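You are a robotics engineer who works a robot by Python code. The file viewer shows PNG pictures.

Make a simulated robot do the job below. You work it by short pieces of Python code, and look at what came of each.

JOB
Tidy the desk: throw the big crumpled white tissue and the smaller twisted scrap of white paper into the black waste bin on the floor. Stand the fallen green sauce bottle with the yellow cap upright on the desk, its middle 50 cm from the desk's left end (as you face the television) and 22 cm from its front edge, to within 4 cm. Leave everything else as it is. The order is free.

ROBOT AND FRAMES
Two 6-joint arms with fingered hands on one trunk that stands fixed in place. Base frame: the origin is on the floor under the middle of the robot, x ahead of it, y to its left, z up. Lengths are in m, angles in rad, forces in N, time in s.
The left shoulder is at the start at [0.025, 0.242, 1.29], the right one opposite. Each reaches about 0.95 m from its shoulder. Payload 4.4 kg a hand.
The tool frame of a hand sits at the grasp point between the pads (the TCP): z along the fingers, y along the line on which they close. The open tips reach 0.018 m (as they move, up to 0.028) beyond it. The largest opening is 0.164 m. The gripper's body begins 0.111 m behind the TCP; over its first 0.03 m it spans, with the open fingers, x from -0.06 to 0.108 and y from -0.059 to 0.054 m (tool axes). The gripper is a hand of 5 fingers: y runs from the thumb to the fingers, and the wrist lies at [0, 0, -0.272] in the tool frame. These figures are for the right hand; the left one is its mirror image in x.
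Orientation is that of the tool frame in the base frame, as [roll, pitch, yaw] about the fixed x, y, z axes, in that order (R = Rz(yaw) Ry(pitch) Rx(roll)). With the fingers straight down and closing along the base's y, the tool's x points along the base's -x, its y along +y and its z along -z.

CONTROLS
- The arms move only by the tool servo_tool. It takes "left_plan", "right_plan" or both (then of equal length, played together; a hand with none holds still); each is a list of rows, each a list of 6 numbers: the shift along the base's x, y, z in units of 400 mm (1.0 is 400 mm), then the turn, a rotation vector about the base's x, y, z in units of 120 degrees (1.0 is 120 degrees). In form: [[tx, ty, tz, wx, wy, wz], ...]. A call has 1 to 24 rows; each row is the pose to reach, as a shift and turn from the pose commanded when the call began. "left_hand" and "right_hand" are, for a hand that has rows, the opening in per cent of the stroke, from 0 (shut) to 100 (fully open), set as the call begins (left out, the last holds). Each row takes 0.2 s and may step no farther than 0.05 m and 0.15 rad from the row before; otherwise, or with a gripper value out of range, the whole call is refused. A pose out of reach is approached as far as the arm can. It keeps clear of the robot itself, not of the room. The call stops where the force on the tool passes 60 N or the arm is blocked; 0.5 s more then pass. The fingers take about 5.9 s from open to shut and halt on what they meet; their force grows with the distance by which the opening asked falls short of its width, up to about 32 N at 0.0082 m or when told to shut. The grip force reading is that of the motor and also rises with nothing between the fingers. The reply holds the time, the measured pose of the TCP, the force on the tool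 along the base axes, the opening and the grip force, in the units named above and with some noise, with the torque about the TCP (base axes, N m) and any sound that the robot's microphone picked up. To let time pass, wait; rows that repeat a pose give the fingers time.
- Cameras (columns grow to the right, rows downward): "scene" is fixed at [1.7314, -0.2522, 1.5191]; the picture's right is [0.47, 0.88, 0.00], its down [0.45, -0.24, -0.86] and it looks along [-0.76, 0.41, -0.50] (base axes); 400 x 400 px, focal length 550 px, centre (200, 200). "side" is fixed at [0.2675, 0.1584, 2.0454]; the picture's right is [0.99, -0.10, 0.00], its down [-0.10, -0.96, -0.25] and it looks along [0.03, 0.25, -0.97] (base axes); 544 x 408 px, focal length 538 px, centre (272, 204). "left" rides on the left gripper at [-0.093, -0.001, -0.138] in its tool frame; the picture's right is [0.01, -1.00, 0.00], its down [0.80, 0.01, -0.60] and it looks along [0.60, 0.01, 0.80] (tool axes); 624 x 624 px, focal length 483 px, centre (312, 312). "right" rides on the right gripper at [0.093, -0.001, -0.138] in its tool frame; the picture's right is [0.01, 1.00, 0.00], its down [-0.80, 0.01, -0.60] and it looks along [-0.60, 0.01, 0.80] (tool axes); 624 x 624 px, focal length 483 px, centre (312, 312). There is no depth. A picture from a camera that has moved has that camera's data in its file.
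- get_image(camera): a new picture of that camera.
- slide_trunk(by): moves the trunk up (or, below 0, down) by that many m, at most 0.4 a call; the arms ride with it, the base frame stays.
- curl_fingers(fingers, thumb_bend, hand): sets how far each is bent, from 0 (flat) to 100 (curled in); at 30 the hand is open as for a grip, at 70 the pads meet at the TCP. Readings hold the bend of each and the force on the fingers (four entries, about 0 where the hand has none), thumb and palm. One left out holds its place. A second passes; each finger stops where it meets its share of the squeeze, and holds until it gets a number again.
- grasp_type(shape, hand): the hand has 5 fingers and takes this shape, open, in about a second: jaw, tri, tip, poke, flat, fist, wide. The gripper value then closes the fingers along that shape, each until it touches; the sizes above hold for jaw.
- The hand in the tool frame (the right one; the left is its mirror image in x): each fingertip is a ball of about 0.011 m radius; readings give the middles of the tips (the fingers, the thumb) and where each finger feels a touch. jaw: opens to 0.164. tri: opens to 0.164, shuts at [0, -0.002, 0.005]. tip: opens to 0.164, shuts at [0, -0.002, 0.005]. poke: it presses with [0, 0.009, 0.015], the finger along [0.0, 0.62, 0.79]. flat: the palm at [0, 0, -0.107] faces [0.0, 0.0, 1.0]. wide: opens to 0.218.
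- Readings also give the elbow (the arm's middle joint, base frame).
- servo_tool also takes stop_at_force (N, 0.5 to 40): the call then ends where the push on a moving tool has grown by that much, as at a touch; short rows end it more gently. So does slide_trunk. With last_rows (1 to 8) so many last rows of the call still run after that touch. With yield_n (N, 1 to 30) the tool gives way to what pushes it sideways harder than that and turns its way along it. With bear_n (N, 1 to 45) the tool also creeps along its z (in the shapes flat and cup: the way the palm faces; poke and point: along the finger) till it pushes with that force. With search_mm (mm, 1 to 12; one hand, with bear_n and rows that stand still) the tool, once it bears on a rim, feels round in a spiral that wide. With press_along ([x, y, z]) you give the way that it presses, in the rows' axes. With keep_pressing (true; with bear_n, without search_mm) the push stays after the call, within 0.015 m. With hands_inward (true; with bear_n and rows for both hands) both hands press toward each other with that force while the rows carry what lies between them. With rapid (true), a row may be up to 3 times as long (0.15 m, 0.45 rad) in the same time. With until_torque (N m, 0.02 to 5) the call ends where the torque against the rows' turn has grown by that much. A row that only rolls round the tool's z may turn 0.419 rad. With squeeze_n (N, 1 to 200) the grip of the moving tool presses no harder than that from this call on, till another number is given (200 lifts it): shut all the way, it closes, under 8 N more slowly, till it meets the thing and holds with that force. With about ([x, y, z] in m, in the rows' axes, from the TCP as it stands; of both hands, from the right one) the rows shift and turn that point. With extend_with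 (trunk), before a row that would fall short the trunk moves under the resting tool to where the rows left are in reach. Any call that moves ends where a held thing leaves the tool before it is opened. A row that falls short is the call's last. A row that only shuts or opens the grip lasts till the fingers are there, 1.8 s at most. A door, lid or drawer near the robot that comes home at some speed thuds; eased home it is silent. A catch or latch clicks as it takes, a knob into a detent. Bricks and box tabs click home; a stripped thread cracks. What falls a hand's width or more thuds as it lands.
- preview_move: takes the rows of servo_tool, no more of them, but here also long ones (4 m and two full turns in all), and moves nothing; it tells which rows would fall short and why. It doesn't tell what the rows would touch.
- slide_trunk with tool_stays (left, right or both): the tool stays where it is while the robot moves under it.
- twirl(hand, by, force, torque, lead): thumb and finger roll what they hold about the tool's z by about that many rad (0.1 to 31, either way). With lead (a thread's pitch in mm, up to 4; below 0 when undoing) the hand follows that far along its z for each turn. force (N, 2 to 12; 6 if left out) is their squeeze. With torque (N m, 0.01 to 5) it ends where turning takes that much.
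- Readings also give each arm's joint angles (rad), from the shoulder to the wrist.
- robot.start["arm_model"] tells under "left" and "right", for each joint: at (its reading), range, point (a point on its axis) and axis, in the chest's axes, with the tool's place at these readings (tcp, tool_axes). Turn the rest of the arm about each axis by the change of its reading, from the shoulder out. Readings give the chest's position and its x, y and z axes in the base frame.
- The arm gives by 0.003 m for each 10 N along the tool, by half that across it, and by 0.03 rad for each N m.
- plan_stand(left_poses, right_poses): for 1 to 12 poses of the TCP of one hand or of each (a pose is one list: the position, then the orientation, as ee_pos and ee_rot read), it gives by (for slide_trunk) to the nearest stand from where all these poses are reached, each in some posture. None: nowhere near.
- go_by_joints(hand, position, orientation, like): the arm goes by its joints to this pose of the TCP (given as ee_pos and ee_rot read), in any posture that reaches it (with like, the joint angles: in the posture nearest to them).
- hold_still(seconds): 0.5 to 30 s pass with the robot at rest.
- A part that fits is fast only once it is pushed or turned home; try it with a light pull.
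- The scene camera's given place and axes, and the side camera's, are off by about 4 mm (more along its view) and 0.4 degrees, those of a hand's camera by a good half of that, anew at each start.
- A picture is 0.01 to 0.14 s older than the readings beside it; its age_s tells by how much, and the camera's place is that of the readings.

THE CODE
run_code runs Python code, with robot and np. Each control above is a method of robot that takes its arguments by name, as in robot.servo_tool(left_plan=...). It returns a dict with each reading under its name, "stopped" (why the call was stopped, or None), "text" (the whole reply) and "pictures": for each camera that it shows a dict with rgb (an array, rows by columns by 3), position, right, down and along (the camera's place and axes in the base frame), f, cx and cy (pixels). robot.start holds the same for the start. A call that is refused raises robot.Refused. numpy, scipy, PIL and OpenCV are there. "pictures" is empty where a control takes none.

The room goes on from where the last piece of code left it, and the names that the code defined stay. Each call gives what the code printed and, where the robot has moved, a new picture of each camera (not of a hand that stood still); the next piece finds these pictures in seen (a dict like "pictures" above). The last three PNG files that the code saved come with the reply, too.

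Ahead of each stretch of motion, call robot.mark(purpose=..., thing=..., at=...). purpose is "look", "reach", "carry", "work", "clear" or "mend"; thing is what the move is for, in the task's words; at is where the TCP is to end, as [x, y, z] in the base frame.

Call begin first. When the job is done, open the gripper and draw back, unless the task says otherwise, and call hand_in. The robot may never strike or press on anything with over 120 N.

Request:
begin()

```text
The code runs in /workdir/runs/start0.
clock: 0.0
left_ee_pos: [0.3985, 0.5478, 1.0114]
left_ee_rot: [-3.14, -0.004, 3.141]
left_ft_force: [-0.9, 0.1, 0.8]
left_ft_torque: [-0.02, 0.01, 0.04]
left_grip_width: 0.1637
left_grip_force: 0.1
left_shape: jaw
left_bend: [30.0, 30.0]
left_finger forces: [0.0, 0.0, 0.1, 0.0, 0.0, 0.0]
left_fingertips: [[-0.0426, 0.093, 0.0067], [-0.0139, 0.0928, 0.0058], [0.0146, 0.0928, 0.0065], [0.0438, 0.0926, 0.0064], [0.0004, -0.0968, 0.0032]]
left_joint angles: [0.096, 1.475, 0.0, 1.794, -1.648, 1.669, -1.319]
left_elbow: [0.0693, 0.5901, 1.258]
right_ee_pos: [0.6613, 0.0588, 0.9393]
right_ee_rot: [-3.14, -0.001, 3.139]
right_ft_force: [0.3, -0.8, -0.4]
right_ft_torque: [0.02, -0.01, -0.03]
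right_grip_width: 0.164
right_grip_force: 0.0
right_shape: jaw
right_bend: [30.0, 30.0]
right_finger forces: [0.0, 0.0, 0.0, 0.0, 0.1, 0.0]
right_fingertips: [[0.0429, 0.0928, 0.007], [0.0137, 0.0938, 0.0067], [-0.0142, 0.0931, 0.007], [-0.0426, 0.0929, 0.0072], [0.0005, -0.096, 0.0043]]
right_joint angles: [1.407, -0.166, 0.0, 0.326, 0.19, -1.6, -1.093]
right_elbow: [0.3608, -0.0916, 1.2375]
trunk travel left (down, up): [-0.542, 0.2]
chest position: [0.0104, 0.0063, 1.2891]
chest axes: [[0.9998, -0.0001, -0.0176], [0.0, 1.0, -0.0047], [0.0176, 0.0047, 0.9998]]
at 0 s; pictures: scene, right, left, side
```

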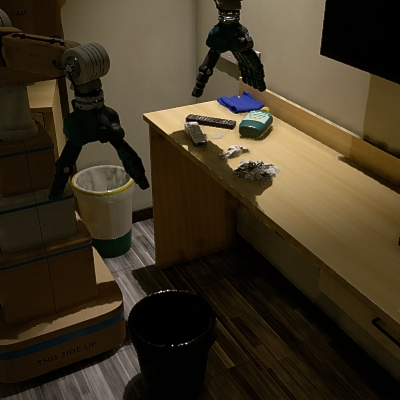

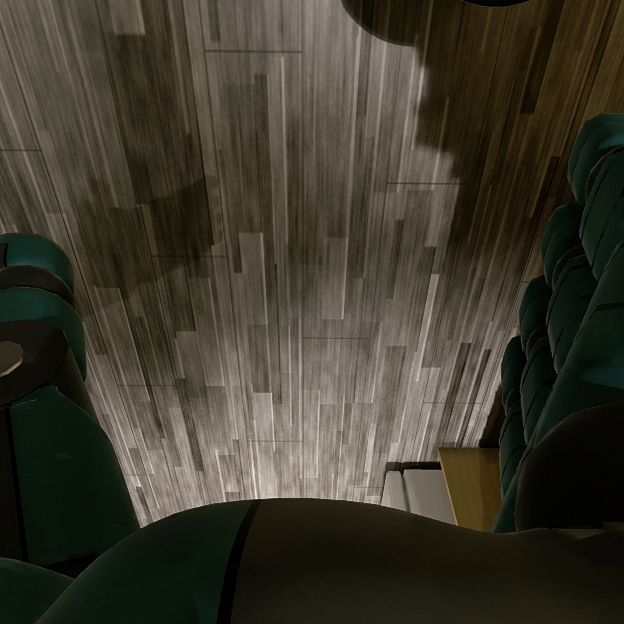

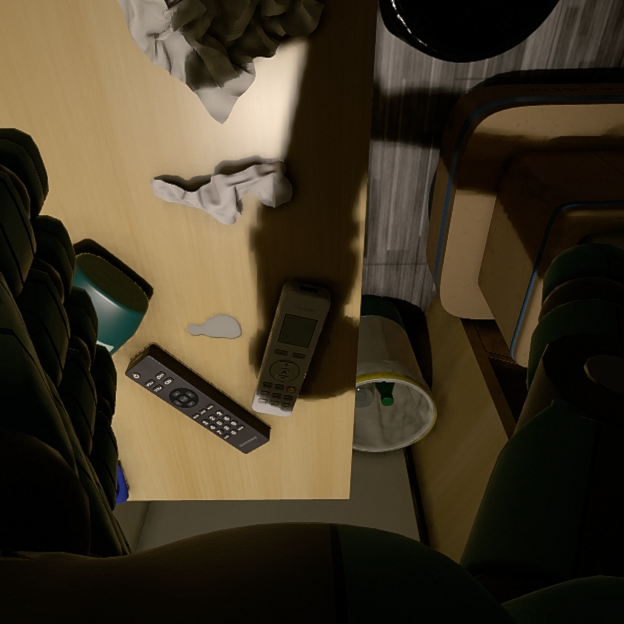

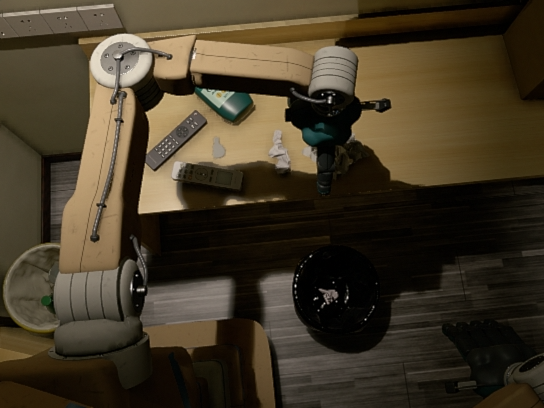

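```python
from PIL import Image
import cv2, pprint
S=robot.start
print(S.keys())
pprint.pprint(S['arm_model'])
P={}
for c in ['scene','side','left','right']:
    p=robot.get_image(camera=c)['pictures'][c]
    P[c]=p
    print(c,{k:v for k,v in p.items() if k!='rgb'})
def save(p,name,box=None,s=3,g=0.6):
    im=p['rgb']
    if box: im=im[box[1]:box[3],box[0]:box[2]]
    im=(255*(im/255.)**g).astype(np.uint8)
    im=cv2.resize(im,None,fx=s,fy=s,interpolation=cv2.INTER_CUBIC)
    Image.fromarray(im).save(name)
save(P['scene'],'a.png',s=3)
save(P['side'],'b.png',s=2.5)
save(P['left'],'c.png',s=2)
```

```text
dict_keys(['stopped', 'text', 'clock', 'left_ee_pos', 'left_ee_rot', 'left_ft_force', 'left_ft_torque', 'left_grip_width', 'left_grip_force', 'left_shape', 'left_bend', 'left_finger forces', 'left_fingertips', 'left_joint angles', 'left_elbow', 'right_ee_pos', 'right_ee_rot', 'right_ft_force', 'right_ft_torque', 'right_grip_width', 'right_grip_force', 'right_shape', 'right_bend', 'right_finger forces', 'right_fingertips', 'right_joint angles', 'right_elbow', 'trunk travel left (down, up)', 'chest position', 'chest axes', 'pictures', 'arm_model'])
{'left': {'at': [0.09687, 1.47463, 0.0, 1.79455, -1.64846, 1.66923, -1.31877],
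          'axis': [[0.0019, -0.9539, -0.3],
                   [0.9947, -0.029, 0.0985],
                   [0.0, 0.0, 0.0],
                   [0.0955, -0.0927, -0.9911],
                   [-0.9615, 0.2491, -0.1159],
                   [0.2495, 0.9683, 0.0117],
                   [-0.02, -0.0069, 0.9998]],
          'point': [[0.0119, 0.1644, 0.0019],
                    [0.0139, 0.2363, 0.0023],
                    [0.0179, 0.3419, -0.0072],
                    [0.058, 0.5874, -0.0263],
                    [0.1663, 0.5911, -0.0162],
                    [0.3798, 0.5358, 0.0095],
                    [0.3809, 0.5362, -0.0455]],
          'range': [[-1.15192, 2.96706],
                    [-0.40143, 2.56563],
                    [0.0, 0.0],
                    [0.03491, 2.51327],
                    [-2.86234, 2.86234],
                    [-2.00713, 2.00713],
                    [-3.00197, 3.00197]],
          'slides': [False, False, False, False, False, False, False],
          'tcp': [0.3852, 0.5377, -0.2624],
          'tool_axes': [[-0.9998, 0.0003, -0.02],
                        [0.0002, 1.0, 0.0069],
                        [0.02, 0.0069, -0.9998]]},
 'right': {'at': [1.40743, -0.16546, 0.0, 0.32585, 0.19094, -1.60082, -1.09223],
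           'axis': [[-0.0018, -0.9567, 0.291],
                    [-0.1566, -0.2872, -0.945],
                    [0.0, 0.0, 0.0],
                    [0.4417, -0.8762, 0.1931],
                    [0.887, 0.4587, 0.0524],
                    [0.4592, -0.8883, 0.0036],
                    [0.0216, 0.0071, -0.9997]],
           'point': [[0.0119, -0.1765, 0.0003],
                     [0.0328, -0.2432, 0.0171],
                     [0.1265, -0.2022, -0.0109],
                     [0.35, -0.0975, -0.0471],
                     [0.4468, -0.0541, -0.0719],
                     [0.6437, 0.0477, -0.0603],
                     [0.6448, 0.0481, -0.1152]],
           'range': [[-1.15192, 2.96706],
                     [-0.40143, 2.56563],
                     [0.0, 0.0],
                     [0.03491, 2.51327],
                     [-2.86234, 2.86234],
                     [-2.00713, 2.00713],
                     [-3.00197, 3.00197]],
           'slides': [False, False, False, False, False, False, False],
           'tcp': [0.6495, 0.0496, -0.3322],
           'tool_axes': [[-0.9998, 0.0016, -0.0216],
                         [0.0014, 1.0, 0.0071],
                         [0.0216, 0.0071, -0.9997]]}}
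scene {'position': array([ 1.7314, -0.2522,  1.5191]), 'right': array([0.471 , 0.8821, 0.    ]), 'down': array([ 0.4451, -0.2377, -0.8633]), 'along': array([-0.7616,  0.4067, -0.5046]), 'f': 549.5, 'cx': 200.0, 'cy': 200.0, 'age_s': 0.036}
side {'position': array([0.2675, 0.1584, 2.0454]), 'right': array([ 0.9948, -0.1016,  0.    ]), 'down': array([-0.0983, -0.9624, -0.2531]), 'along': array([ 0.0257,  0.2517, -0.9675]), 'f': 538.2, 'cx': 272.0, 'cy': 204.0, 'age_s': 0.047}
left {'position': array([0.4909, 0.5449, 1.15  ]), 'right': array([-0.0127, -0.9999,  0.0019]), 'down': array([-0.7979,  0.0112,  0.6026]), 'along': array([-0.6026,  0.0061, -0.798 ]), 'f': 482.7, 'cx': 312.0, 'cy': 312.0, 'age_s': 0.041}
right {'position': array([0.5678, 0.0573, 1.0787]), 'right': array([-0.0109,  0.9999, -0.001 ]), 'down': array([0.8026, 0.0094, 0.5965]), 'along': array([ 0.5965,  0.0056, -0.8026]), 'f': 482.7, 'cx': 312.0, 'cy': 312.0, 'age_s': 0.027}
at 0 s; pictures: a.png, b.png, c.png
```

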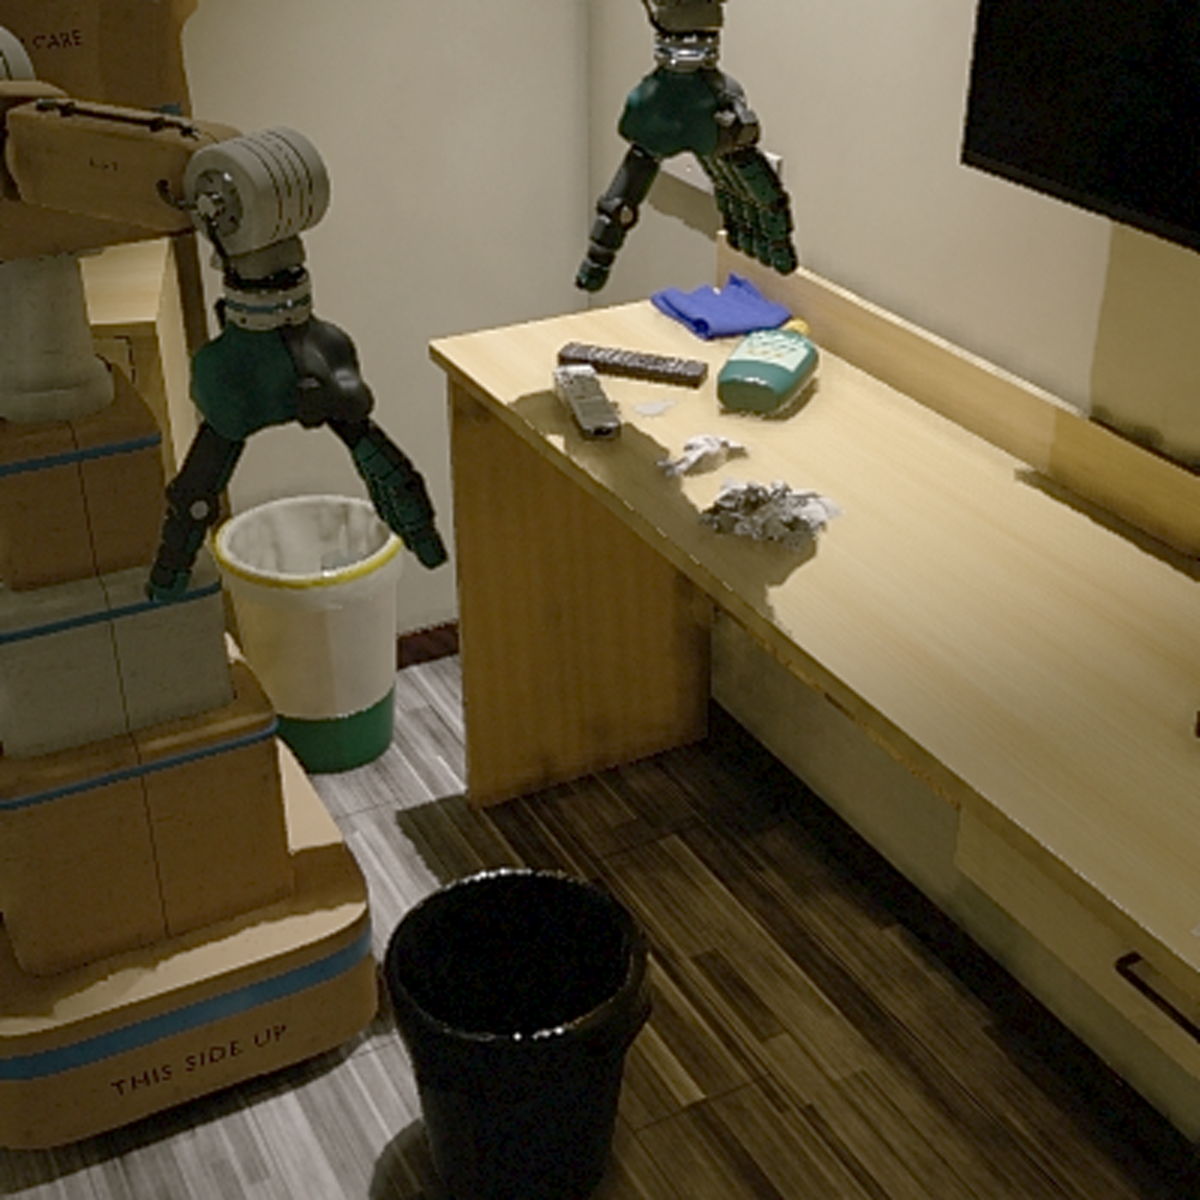

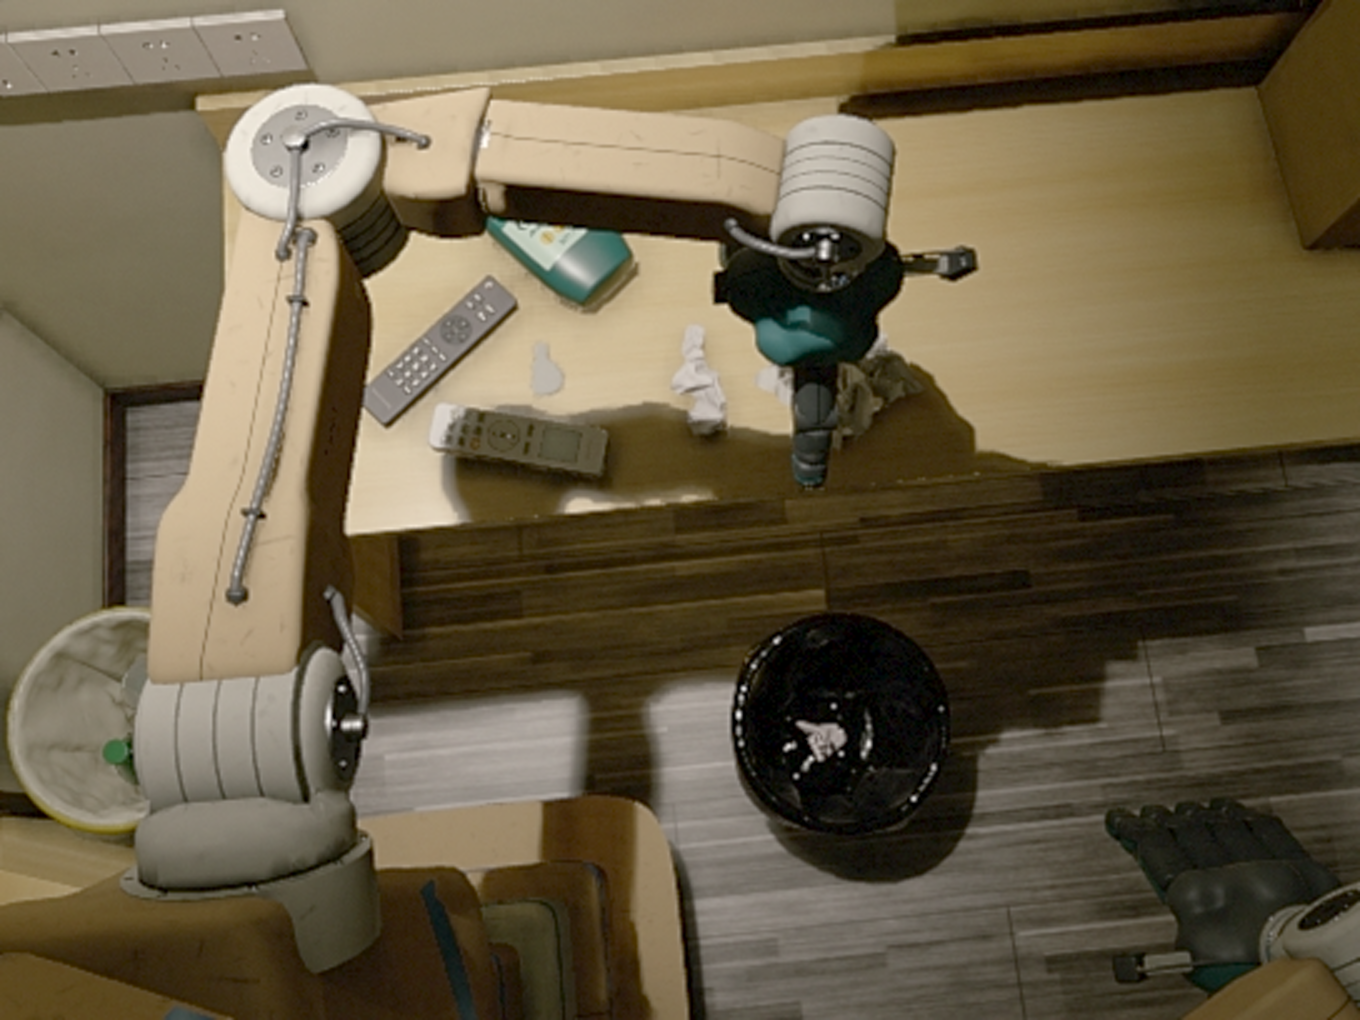

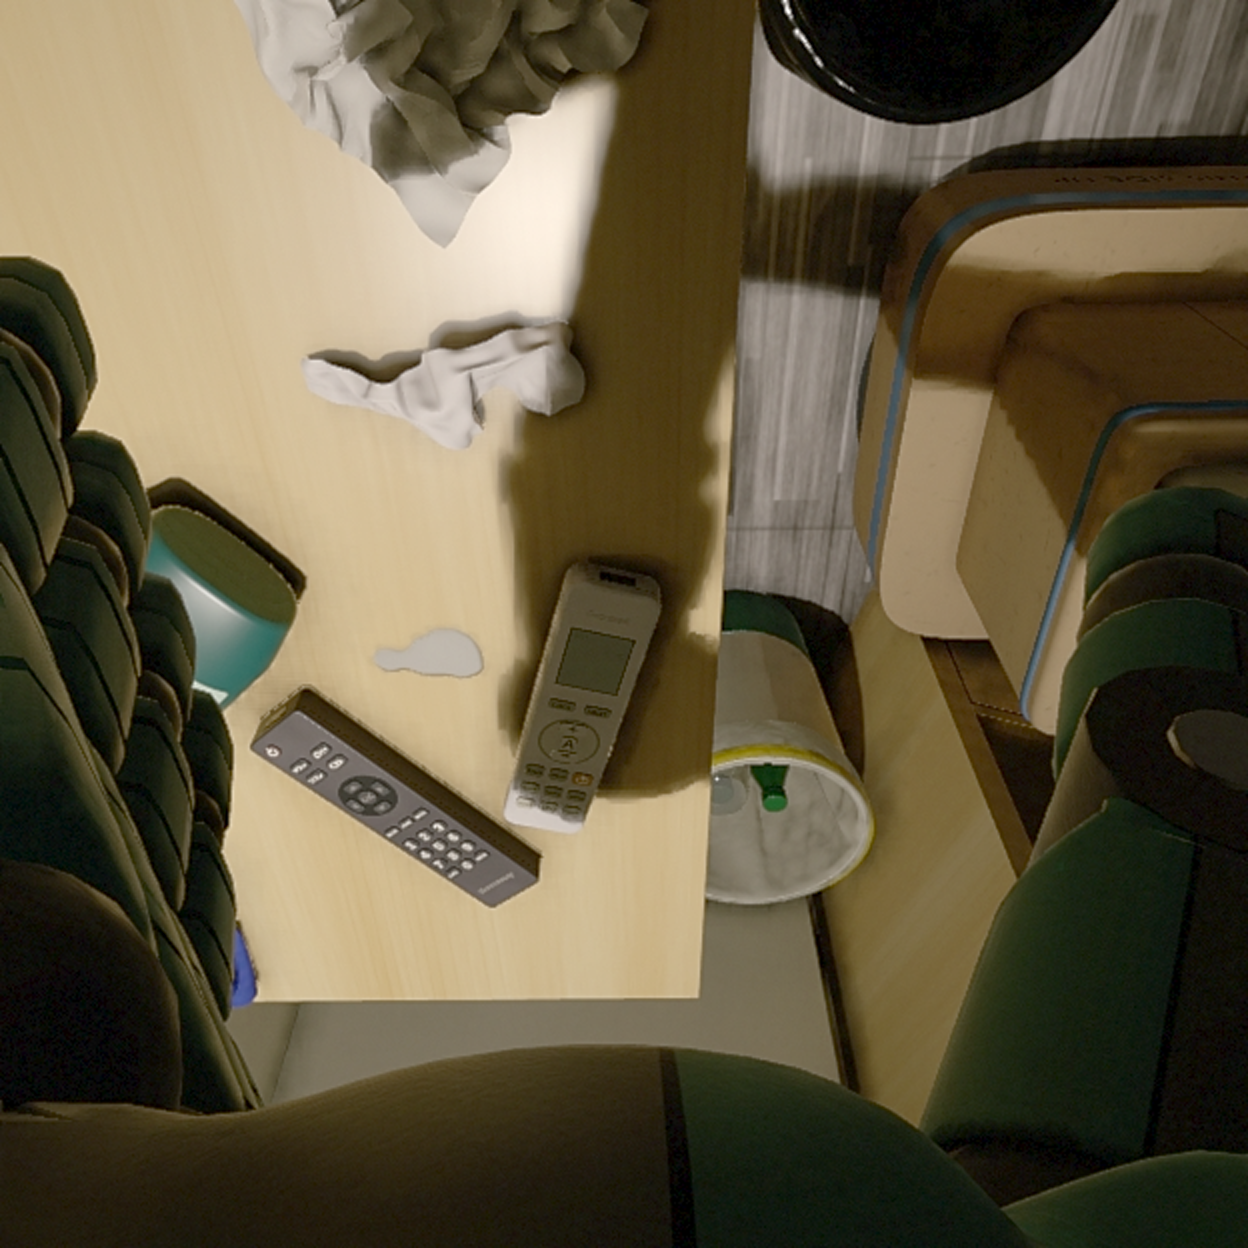

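```python
def ray(p,u,v):
    d=p['along']+p['right']*(u-p['cx'])/p['f']+p['down']*(v-p['cy'])/p['f']
    return np.array(p['position']),d/np.linalg.norm(d)
def tri(*obs):
    A=np.zeros((3,3));b=np.zeros(3)
    rs=[ray(*o) for o in obs]
    for o,d in rs:
        M=np.eye(3)-np.outer(d,d);A+=M;b+=M@o
    x=np.linalg.solve(A,b)
    return x.round(4),[round(float(np.linalg.norm(np.cross(x-o,d))),4) for o,d in rs]
def onz(p,u,v,z):
    o,d=ray(p,u,v);return (o+d*(z-o[2])/d[2]).round(4)
def proj(p,x):
    r=np.array(x)-p['position'];z=r@p['along']
    return np.array([p['cx']+p['f']*(r@p['right'])/z,p['cy']+p['f']*(r@p['down'])/z])
sc,si,le=P['scene'],P['side'],P['left']
print('corner',tri((sc,430/3,343/3),(le,699/2,997/2)))
print('puddle',tri((sc,652/3,408/3),(si,547/2.5,377/2.5),(le,450/2,655/2)))
print('remote pwr',tri((si,491/2.5,286/2.5),(le,273/2,751/2)))
print('remote2 orange',tri((si,476/2.5,443/2.5),(le,582/2,778/2)))
print('scrap tip',tri((sc,745/3,451/3),(si,694/2.5,326/2.5),(le,305/2,368/2)))
save(sc,'a.png',(170,80,290,200),s=9)
save(si,'b.png',(170,70,390,210),s=6)
save(le,'c.png',(40,0,360,360),s=3.5)
```

```text
corner (array([-0.1593,  0.5003,  0.7349]), [0.011, 0.011])
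puddle (array([0.1755, 0.6465, 0.7411]), [0.0082, 0.0074, 0.0115])
remote pwr (array([0.1346, 0.7355, 0.7862]), [0.0026, 0.0026])
remote2 orange (array([0.1091, 0.5732, 0.7834]), [0.0015, 0.0015])
scrap tip (array([0.3302, 0.6873, 0.7372]), [0.0083, 0.0093, 0.0055])
at 0 s; pictures: a.png, b.png, c.png
```

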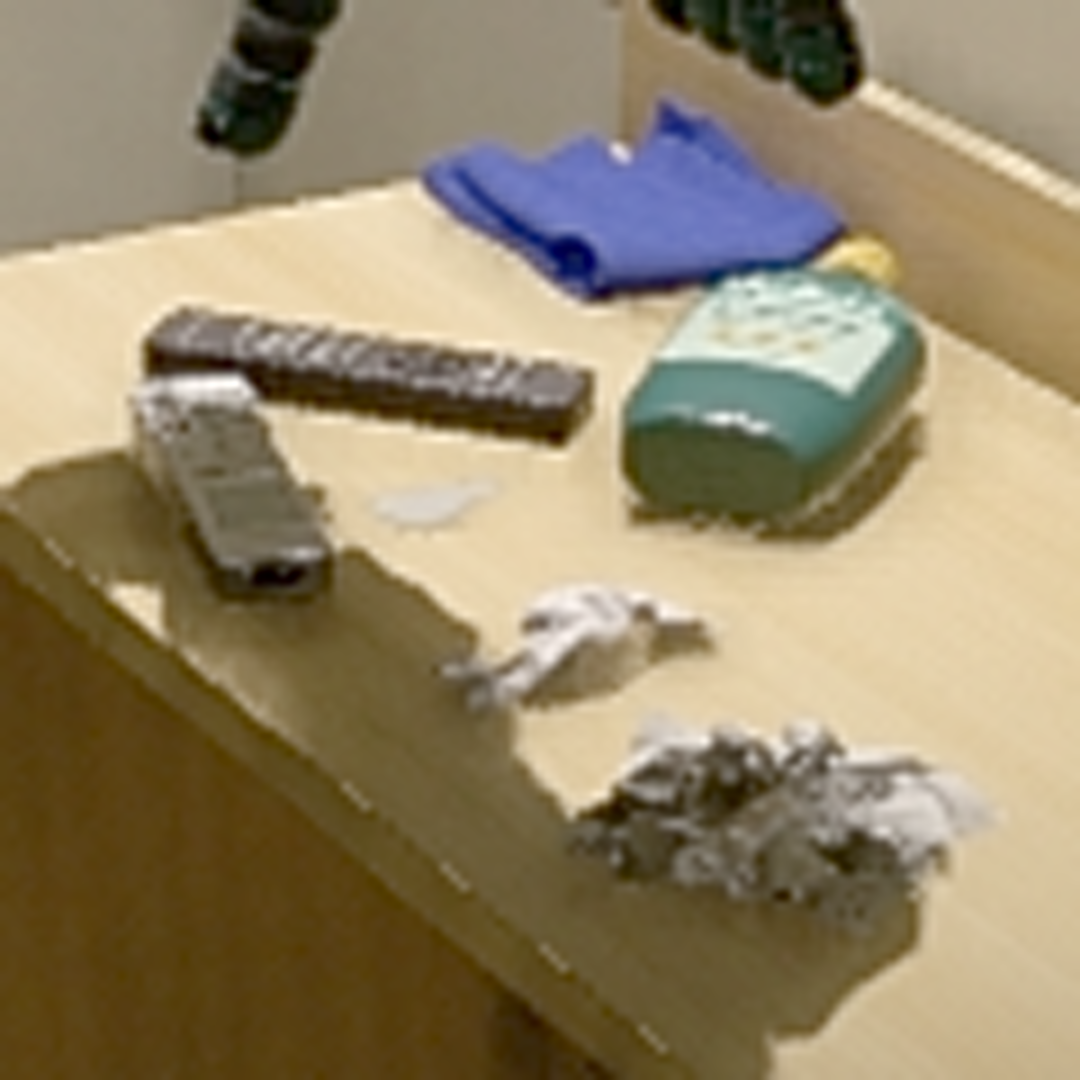

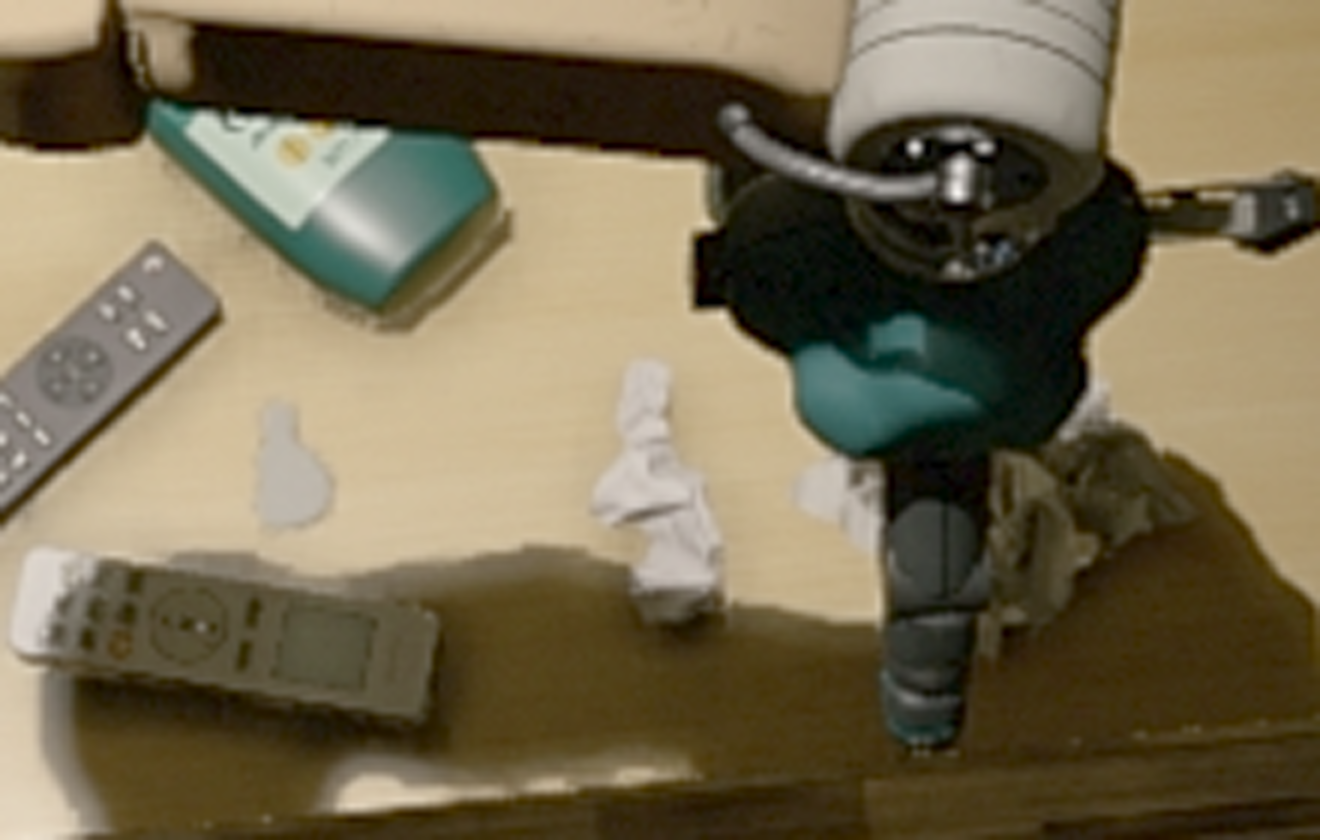

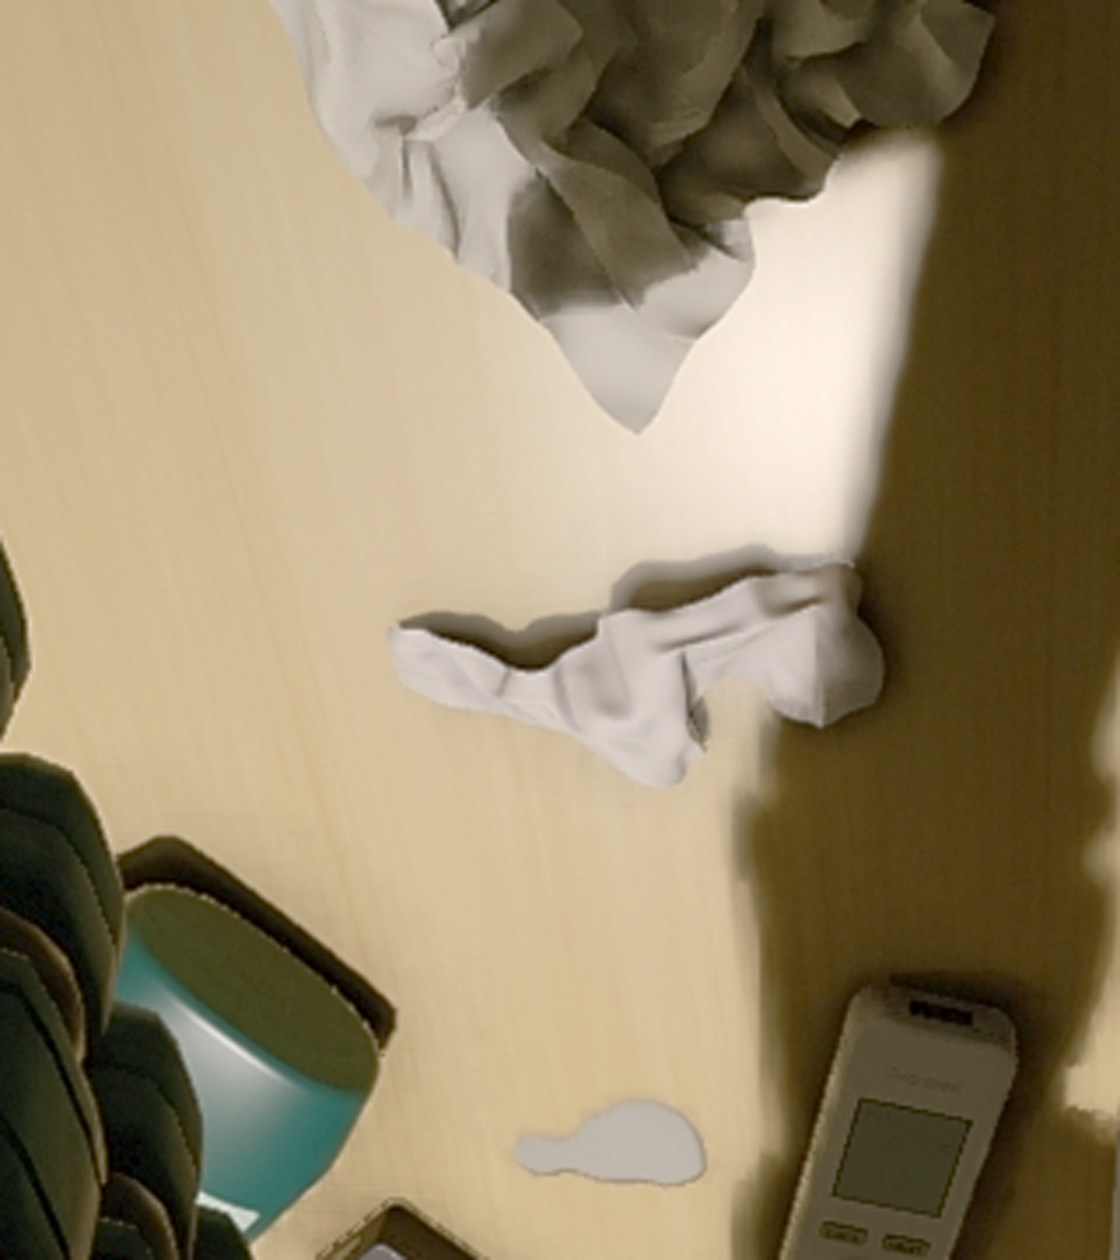

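```python
from scipy.spatial.transform import Rotation as Rot
def Rm(rpy): return Rot.from_euler('xyz',rpy).as_matrix()
def tips(r,h):
    return np.array(r[h+'_ee_pos'])+np.array(r[h+'_fingertips'])@Rm(r[h+'_ee_rot']).T
def avg(c,n=8):
    ps=[robot.get_image(camera=c)['pictures'][c] for i in range(n)]
    p=dict(ps[0]);p['rgb']=np.mean([q['rgb'] for q in ps],0)
    for k in ['position','right','down','along']: p[k]=np.mean([q[k] for q in ps],0)
    return p
def view(p,name,box,s,pts=(),g=0.55,rad=None,grid=True):
    im=p['rgb'][box[1]:box[3],box[0]:box[2]]
    im=(255*(im/255.)**g).astype(np.uint8)
    im=cv2.resize(im,None,fx=s,fy=s,interpolation=cv2.INTER_CUBIC)
    for x in pts:
        uv=(proj(p,x)-box[:2])*s
        z=(np.array(x)-p['position'])@p['along']
        if z<=0: continue
        cv2.circle(im,(int(uv[0]),int(uv[1])),int(rad*p['f']/z*s) if rad else 2,(255,0,0),1 if rad else -1)
    Image.fromarray(im).save(name)
sc,si,le=avg('scene'),avg('side'),avg('left')
sc0,si0,le0=sc,si,le
T=np.vstack([tips(S,'left'),tips(S,'right')])
view(sc,'a.png',(30,20,290,220),5,T,rad=0.011)
view(si,'b.png',(280,150,544,408),5,T,rad=0.011)
print(robot.get_image(camera='side')['text'])
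```

```text
taken
at 0 s; pictures: a.png, b.png
```

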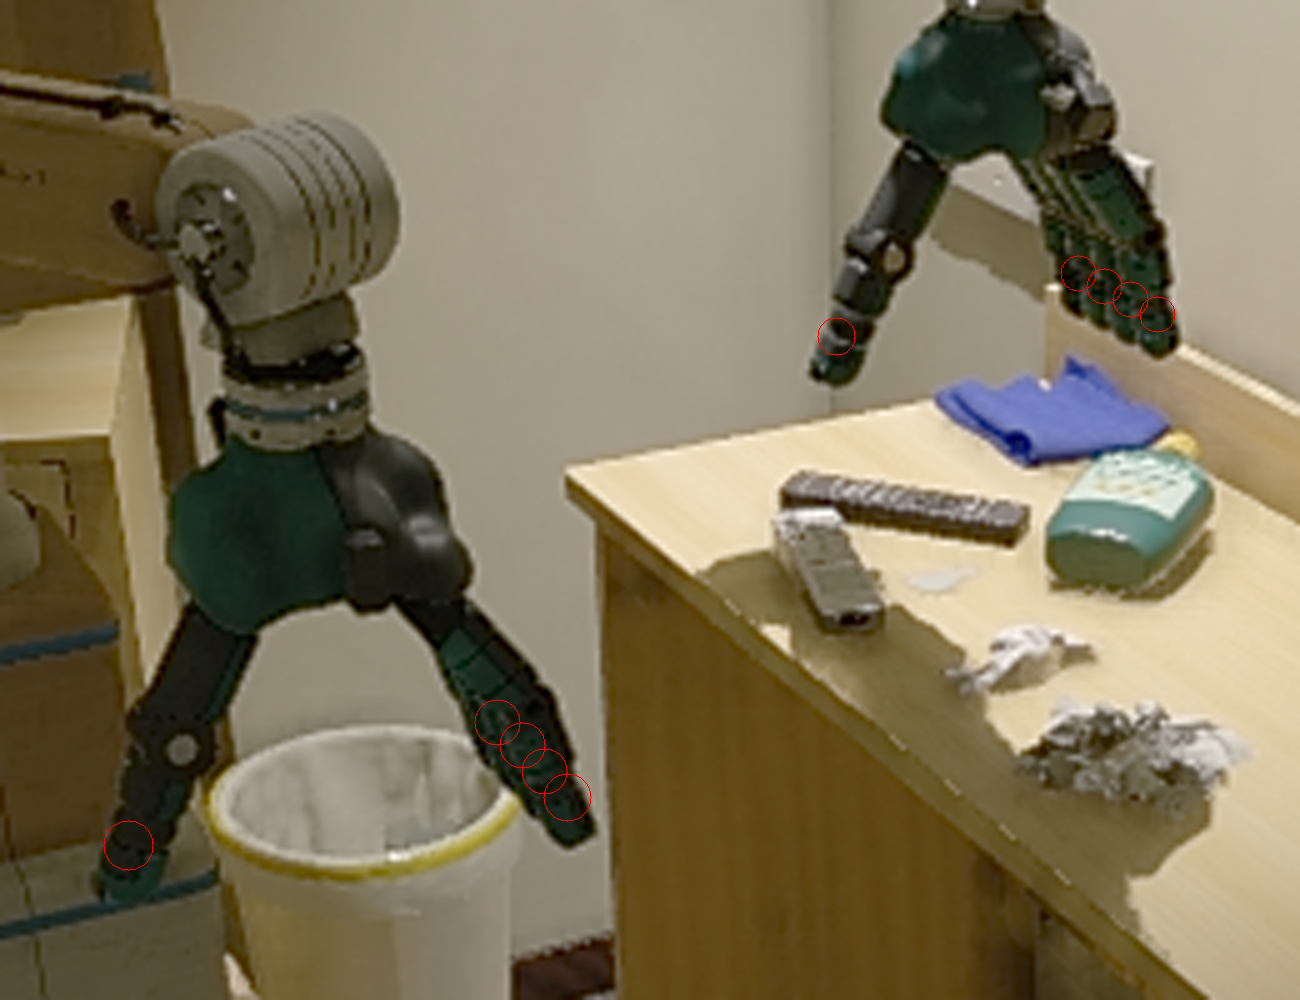

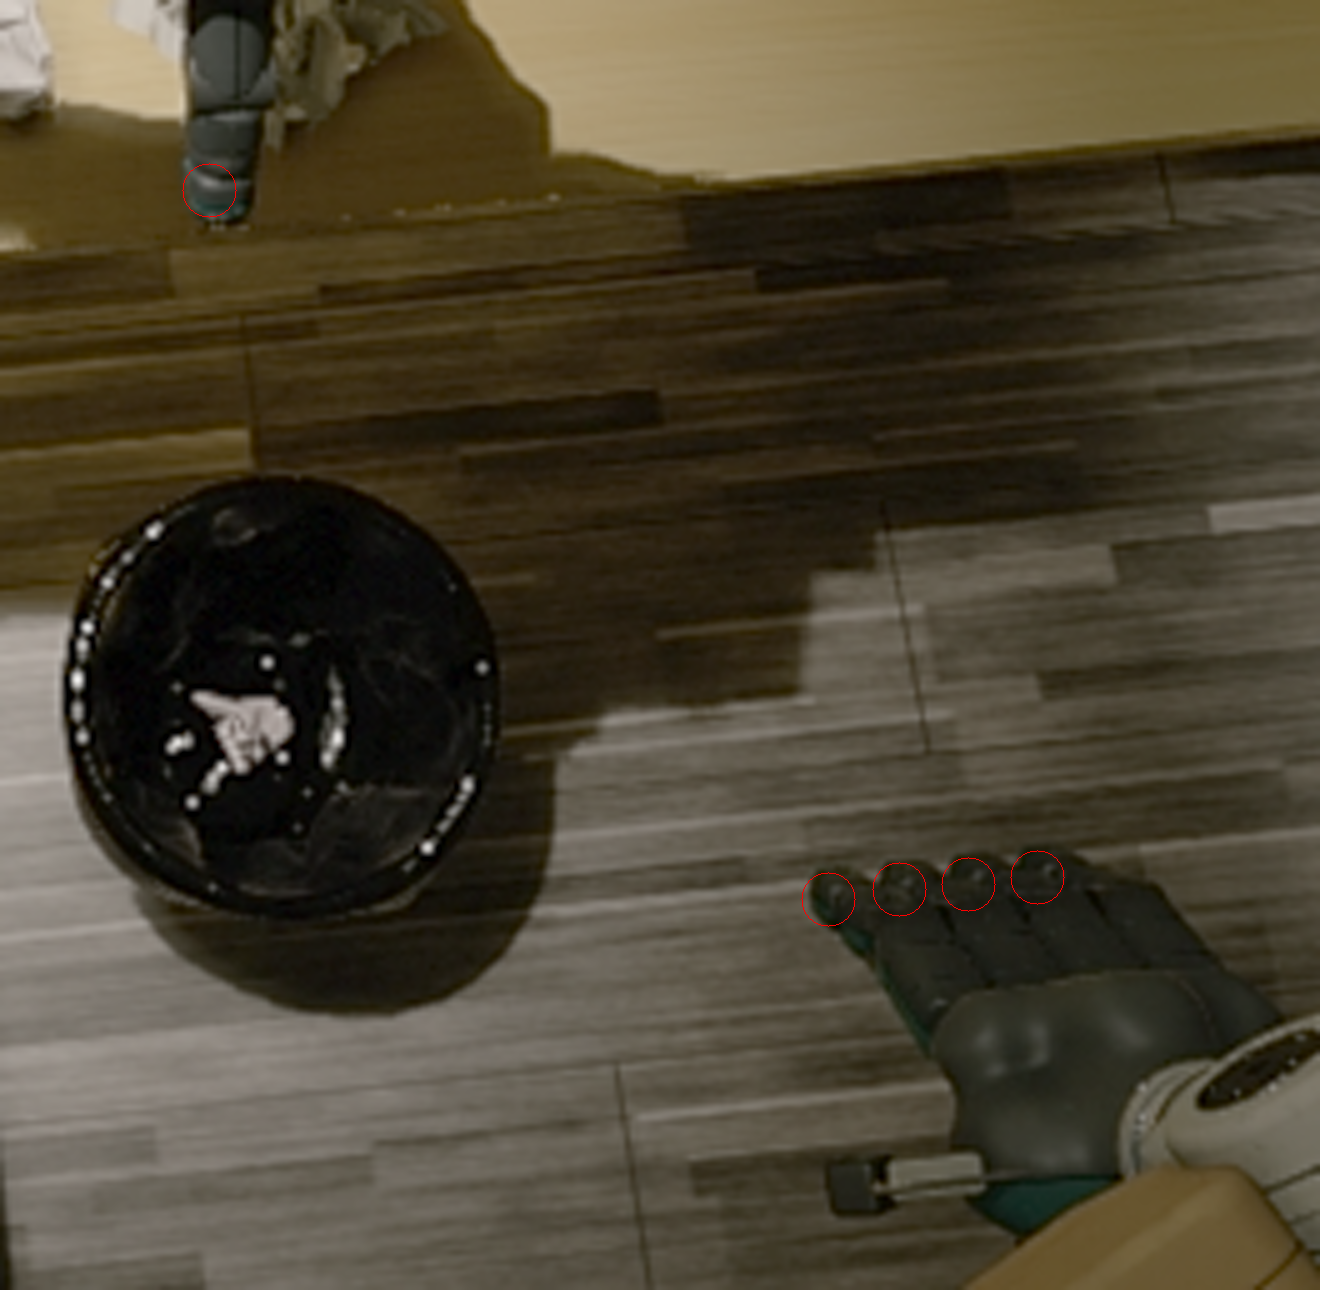

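```python
from scipy.optimize import least_squares
def corr(p,d):
    B=np.array([p['right'],p['down'],p['along']]).T
    B2=B@Rot.from_rotvec(d[:3]).as_matrix()
    q=dict(p);q['right'],q['down'],q['along']=B2.T;q['position']=p['position']+B@d[3:]
    return q
TL,TR=tips(S,'left'),tips(S,'right')
known=[(TL[4],'scene',sc,30+833/5,20+365/5),(TL[0],'scene',sc,30+1159/5,20+340/5),(TR[4],'scene',sc,30+125/5,20+877/5),(TR[3],'scene',sc,30+570/5,20+825/5),
 (TL[4],'side',si,280+218/5,150+196/5),(TR[0],'side',si,280+833/5,150+896/5)]
feats={'corner':(1,[('scene',sc,30+565/5,20+468/5),('left',le,699/2,997/2)]),
'puddle':(1,[('scene',sc,170+420/9,80+507/9),('side',si,170+293/6,70+488/6),('left',le,40+652/3.5,1145/3.5)]),
'puddle2':(1,[('side',si,170+279/6,70+399/6),('left',le,40+515/3.5,1152/3.5)]),
'pwr':(0,[('side',si,170+153/6,70+263/6),('left',le,273/2,751/2)]),
'orange':(0,[('side',si,170+120/6,70+645/6),('left',le,582/2,778/2)]),
'ir':(0,[('scene',sc,170+278/9,80+574/9),('left',le,40+942/3.5,1011/3.5)]),
'lcd1':(0,[('side',si,170+376/6,70+617/6),('left',le,40+859/3.5,1098/3.5)]),
'lcd2':(0,[('side',si,170+275/6,70+675/6),('left',le,40+940/3.5,1216/3.5)]),
'label':(0,[('side',si,170+295/6,70+230/6),('left',le,40+257/3.5,1215/3.5),('scene',sc,170+655/9,80+360/9)]),
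}
def bundle():
    names=list(feats);cams=['scene','side','left']
    x0=np.concatenate([np.zeros(18),[0.75]]+[tri(*[o[1:] for o in feats[n][1]])[0] for n in names])
    def res(x):
        D={c:x[6*i:6*i+6] for i,c in enumerate(cams)};r=[]
        for c in cams:
            k=0.55 if c=='left' else 1
            r+=list(D[c][:3]/(0.006*k))+list(D[c][3:]/(np.array([.004,.004,.007])*k))
        for X,c,p,u,v in known: r+=list((proj(corr(p,D[c]),X)-[u,v])/0.9)
        for i,n in enumerate(names):
            X=x[19+3*i:22+3*i]
            if feats[n][0]: r.append((X[2]-x[18])/0.0005)
            for c,p,u,v in feats[n][1]: r+=list((proj(corr(p,D[c]),X)-[u,v])/(1.0 if c=='left' else 0.5))
        return np.array(r)
    s=least_squares(res,x0)
    sd=np.sqrt(np.diag(np.linalg.inv(s.jac.T@s.jac)))
    print('cost',s.cost,'desk z',s.x[18],sd[18])
    for i,n in enumerate(names): print(n,s.x[19+3*i:22+3*i].round(4),sd[19+3*i:22+3*i].round(4))
    return {c:s.x[6*i:6*i+6] for i,c in enumerate(cams)},s.x[18]
D,ZD=bundle();print(D)
SC,SI,LE=corr(sc,D['scene']),corr(si,D['side']),corr(le,D['left'])
print('front edge left cam',onz(LE,699/2,997/2,ZD),onz(LE,755/2,0,ZD),'left end',onz(LE,260/2,1001/2,ZD))
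print('front edge side',onz(SI,350/2.5,535/2.5,ZD),onz(SI,1355/2.5,438/2.5,ZD))
print('front scene',onz(SC,1195/3,985/3,ZD),'left end',onz(SC,30+930/5,20+398/5,ZD))
print('back edge',onz(SC,30+1298/5,20+520/5,ZD),onz(SI,800/2.5,97/2.5,ZD))
print('bin',tri((SC,515/3,953/3),(SI,280+283/5,150+690/5)))
```

```text
cost 8.116147907449971 desk z 0.7534679415257775 0.002899390933722608
corner [-0.1476  0.502   0.7535] [0.0049 0.0023 0.0029]
puddle [0.1756 0.6436 0.7535] [0.0026 0.0021 0.0029]
puddle2 [0.1728 0.6849 0.7535] [0.0026 0.0023 0.0029]
pwr [0.1252 0.744  0.7737] [0.0031 0.0027 0.0038]
orange [0.1008 0.5764 0.7724] [0.0029 0.002  0.0034]
ir [0.2289 0.5539 0.763 ] [0.003  0.0018 0.0032]
lcd1 [0.2073 0.5776 0.7737] [0.0025 0.0019 0.0035]
lcd2 [0.164  0.5559 0.775 ] [0.0026 0.0018 0.0034]
label [0.1883 0.7432 0.799 ] [0.0027 0.0025 0.0031]
{'scene': array([ 8.79595526e-03, -1.56681928e-04,  1.35327751e-03, -3.25109122e-05,
       -2.06515082e-03,  3.02930430e-03]), 'side': array([-0.00259441, -0.00250167, -0.00346974, -0.00104772, -0.00175077,
       -0.00340963]), 'left': array([ 0.00088868, -0.00292016,  0.00036439, -0.00244659, -0.00127236,
       -0.00228729])}
front edge left cam [-0.1469  0.5022  0.7535] [0.4639 0.5024 0.7535] left end [-0.1475  0.8229  0.7535]
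front edge side [-0.0304  0.4998  0.7535] [0.9816 0.5011 0.7535]
front scene [1.1887 0.4846 0.7535] left end [-0.154   0.8295  0.7535]
back edge [0.2068 0.9373 0.7535] [0.4713 0.9391 0.7535]
bin (array([0.4872, 0.3091, 0.302 ]), [0.0019, 0.0019])
at 0 s; pictures: none, as the robot has not moved
```

```python
def ortho(p,z,x0,x1,y0,y1,s=2000,g=0.55,step=0.05):
    xs=np.arange(x0,x1,1/s);ys=np.arange(y1,y0,-1/s)
    X,Y=np.meshgrid(xs,ys);R=np.stack([X,Y,np.full_like(X,z)],-1)-p['position']
    zz=R@p['along'];u=p['cx']+p['f']*(R@p['right'])/zz-.5;v=p['cy']+p['f']*(R@p['down'])/zz-.5
    im=cv2.remap((255*(p['rgb']/255.)**g).astype(np.uint8),u.astype(np.float32),v.astype(np.float32),cv2.INTER_CUBIC)
    for x in np.arange(np.ceil(x0/step)*step,x1,step):
        c=int(round((x-x0)*s));cv2.line(im,(c,0),(c,im.shape[0]),(255,0,0),1);cv2.putText(im,'%.2f'%x,(c+2,14),0,0.45,(255,0,0))
    for y in np.arange(np.ceil(y0/step)*step,y1,step):
        c=int(round((y1-y)*s));cv2.line(im,(0,c),(im.shape[1],c),(255,0,0),1);cv2.putText(im,'%.2f'%y,(2,c-2),0,0.45,(255,0,0))
    return im
Image.fromarray(ortho(SI,0.775,-0.05,0.62,0.48,0.98)).save('a.png')
Image.fromarray(ortho(SC,0.775,-0.05,0.62,0.48,0.98)).save('b.png')
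Image.fromarray(ortho(LE,0.77,-0.05,0.62,0.48,0.98)).save('c.png')
```

```text
at 0 s; pictures: a.png, b.png, c.png
```

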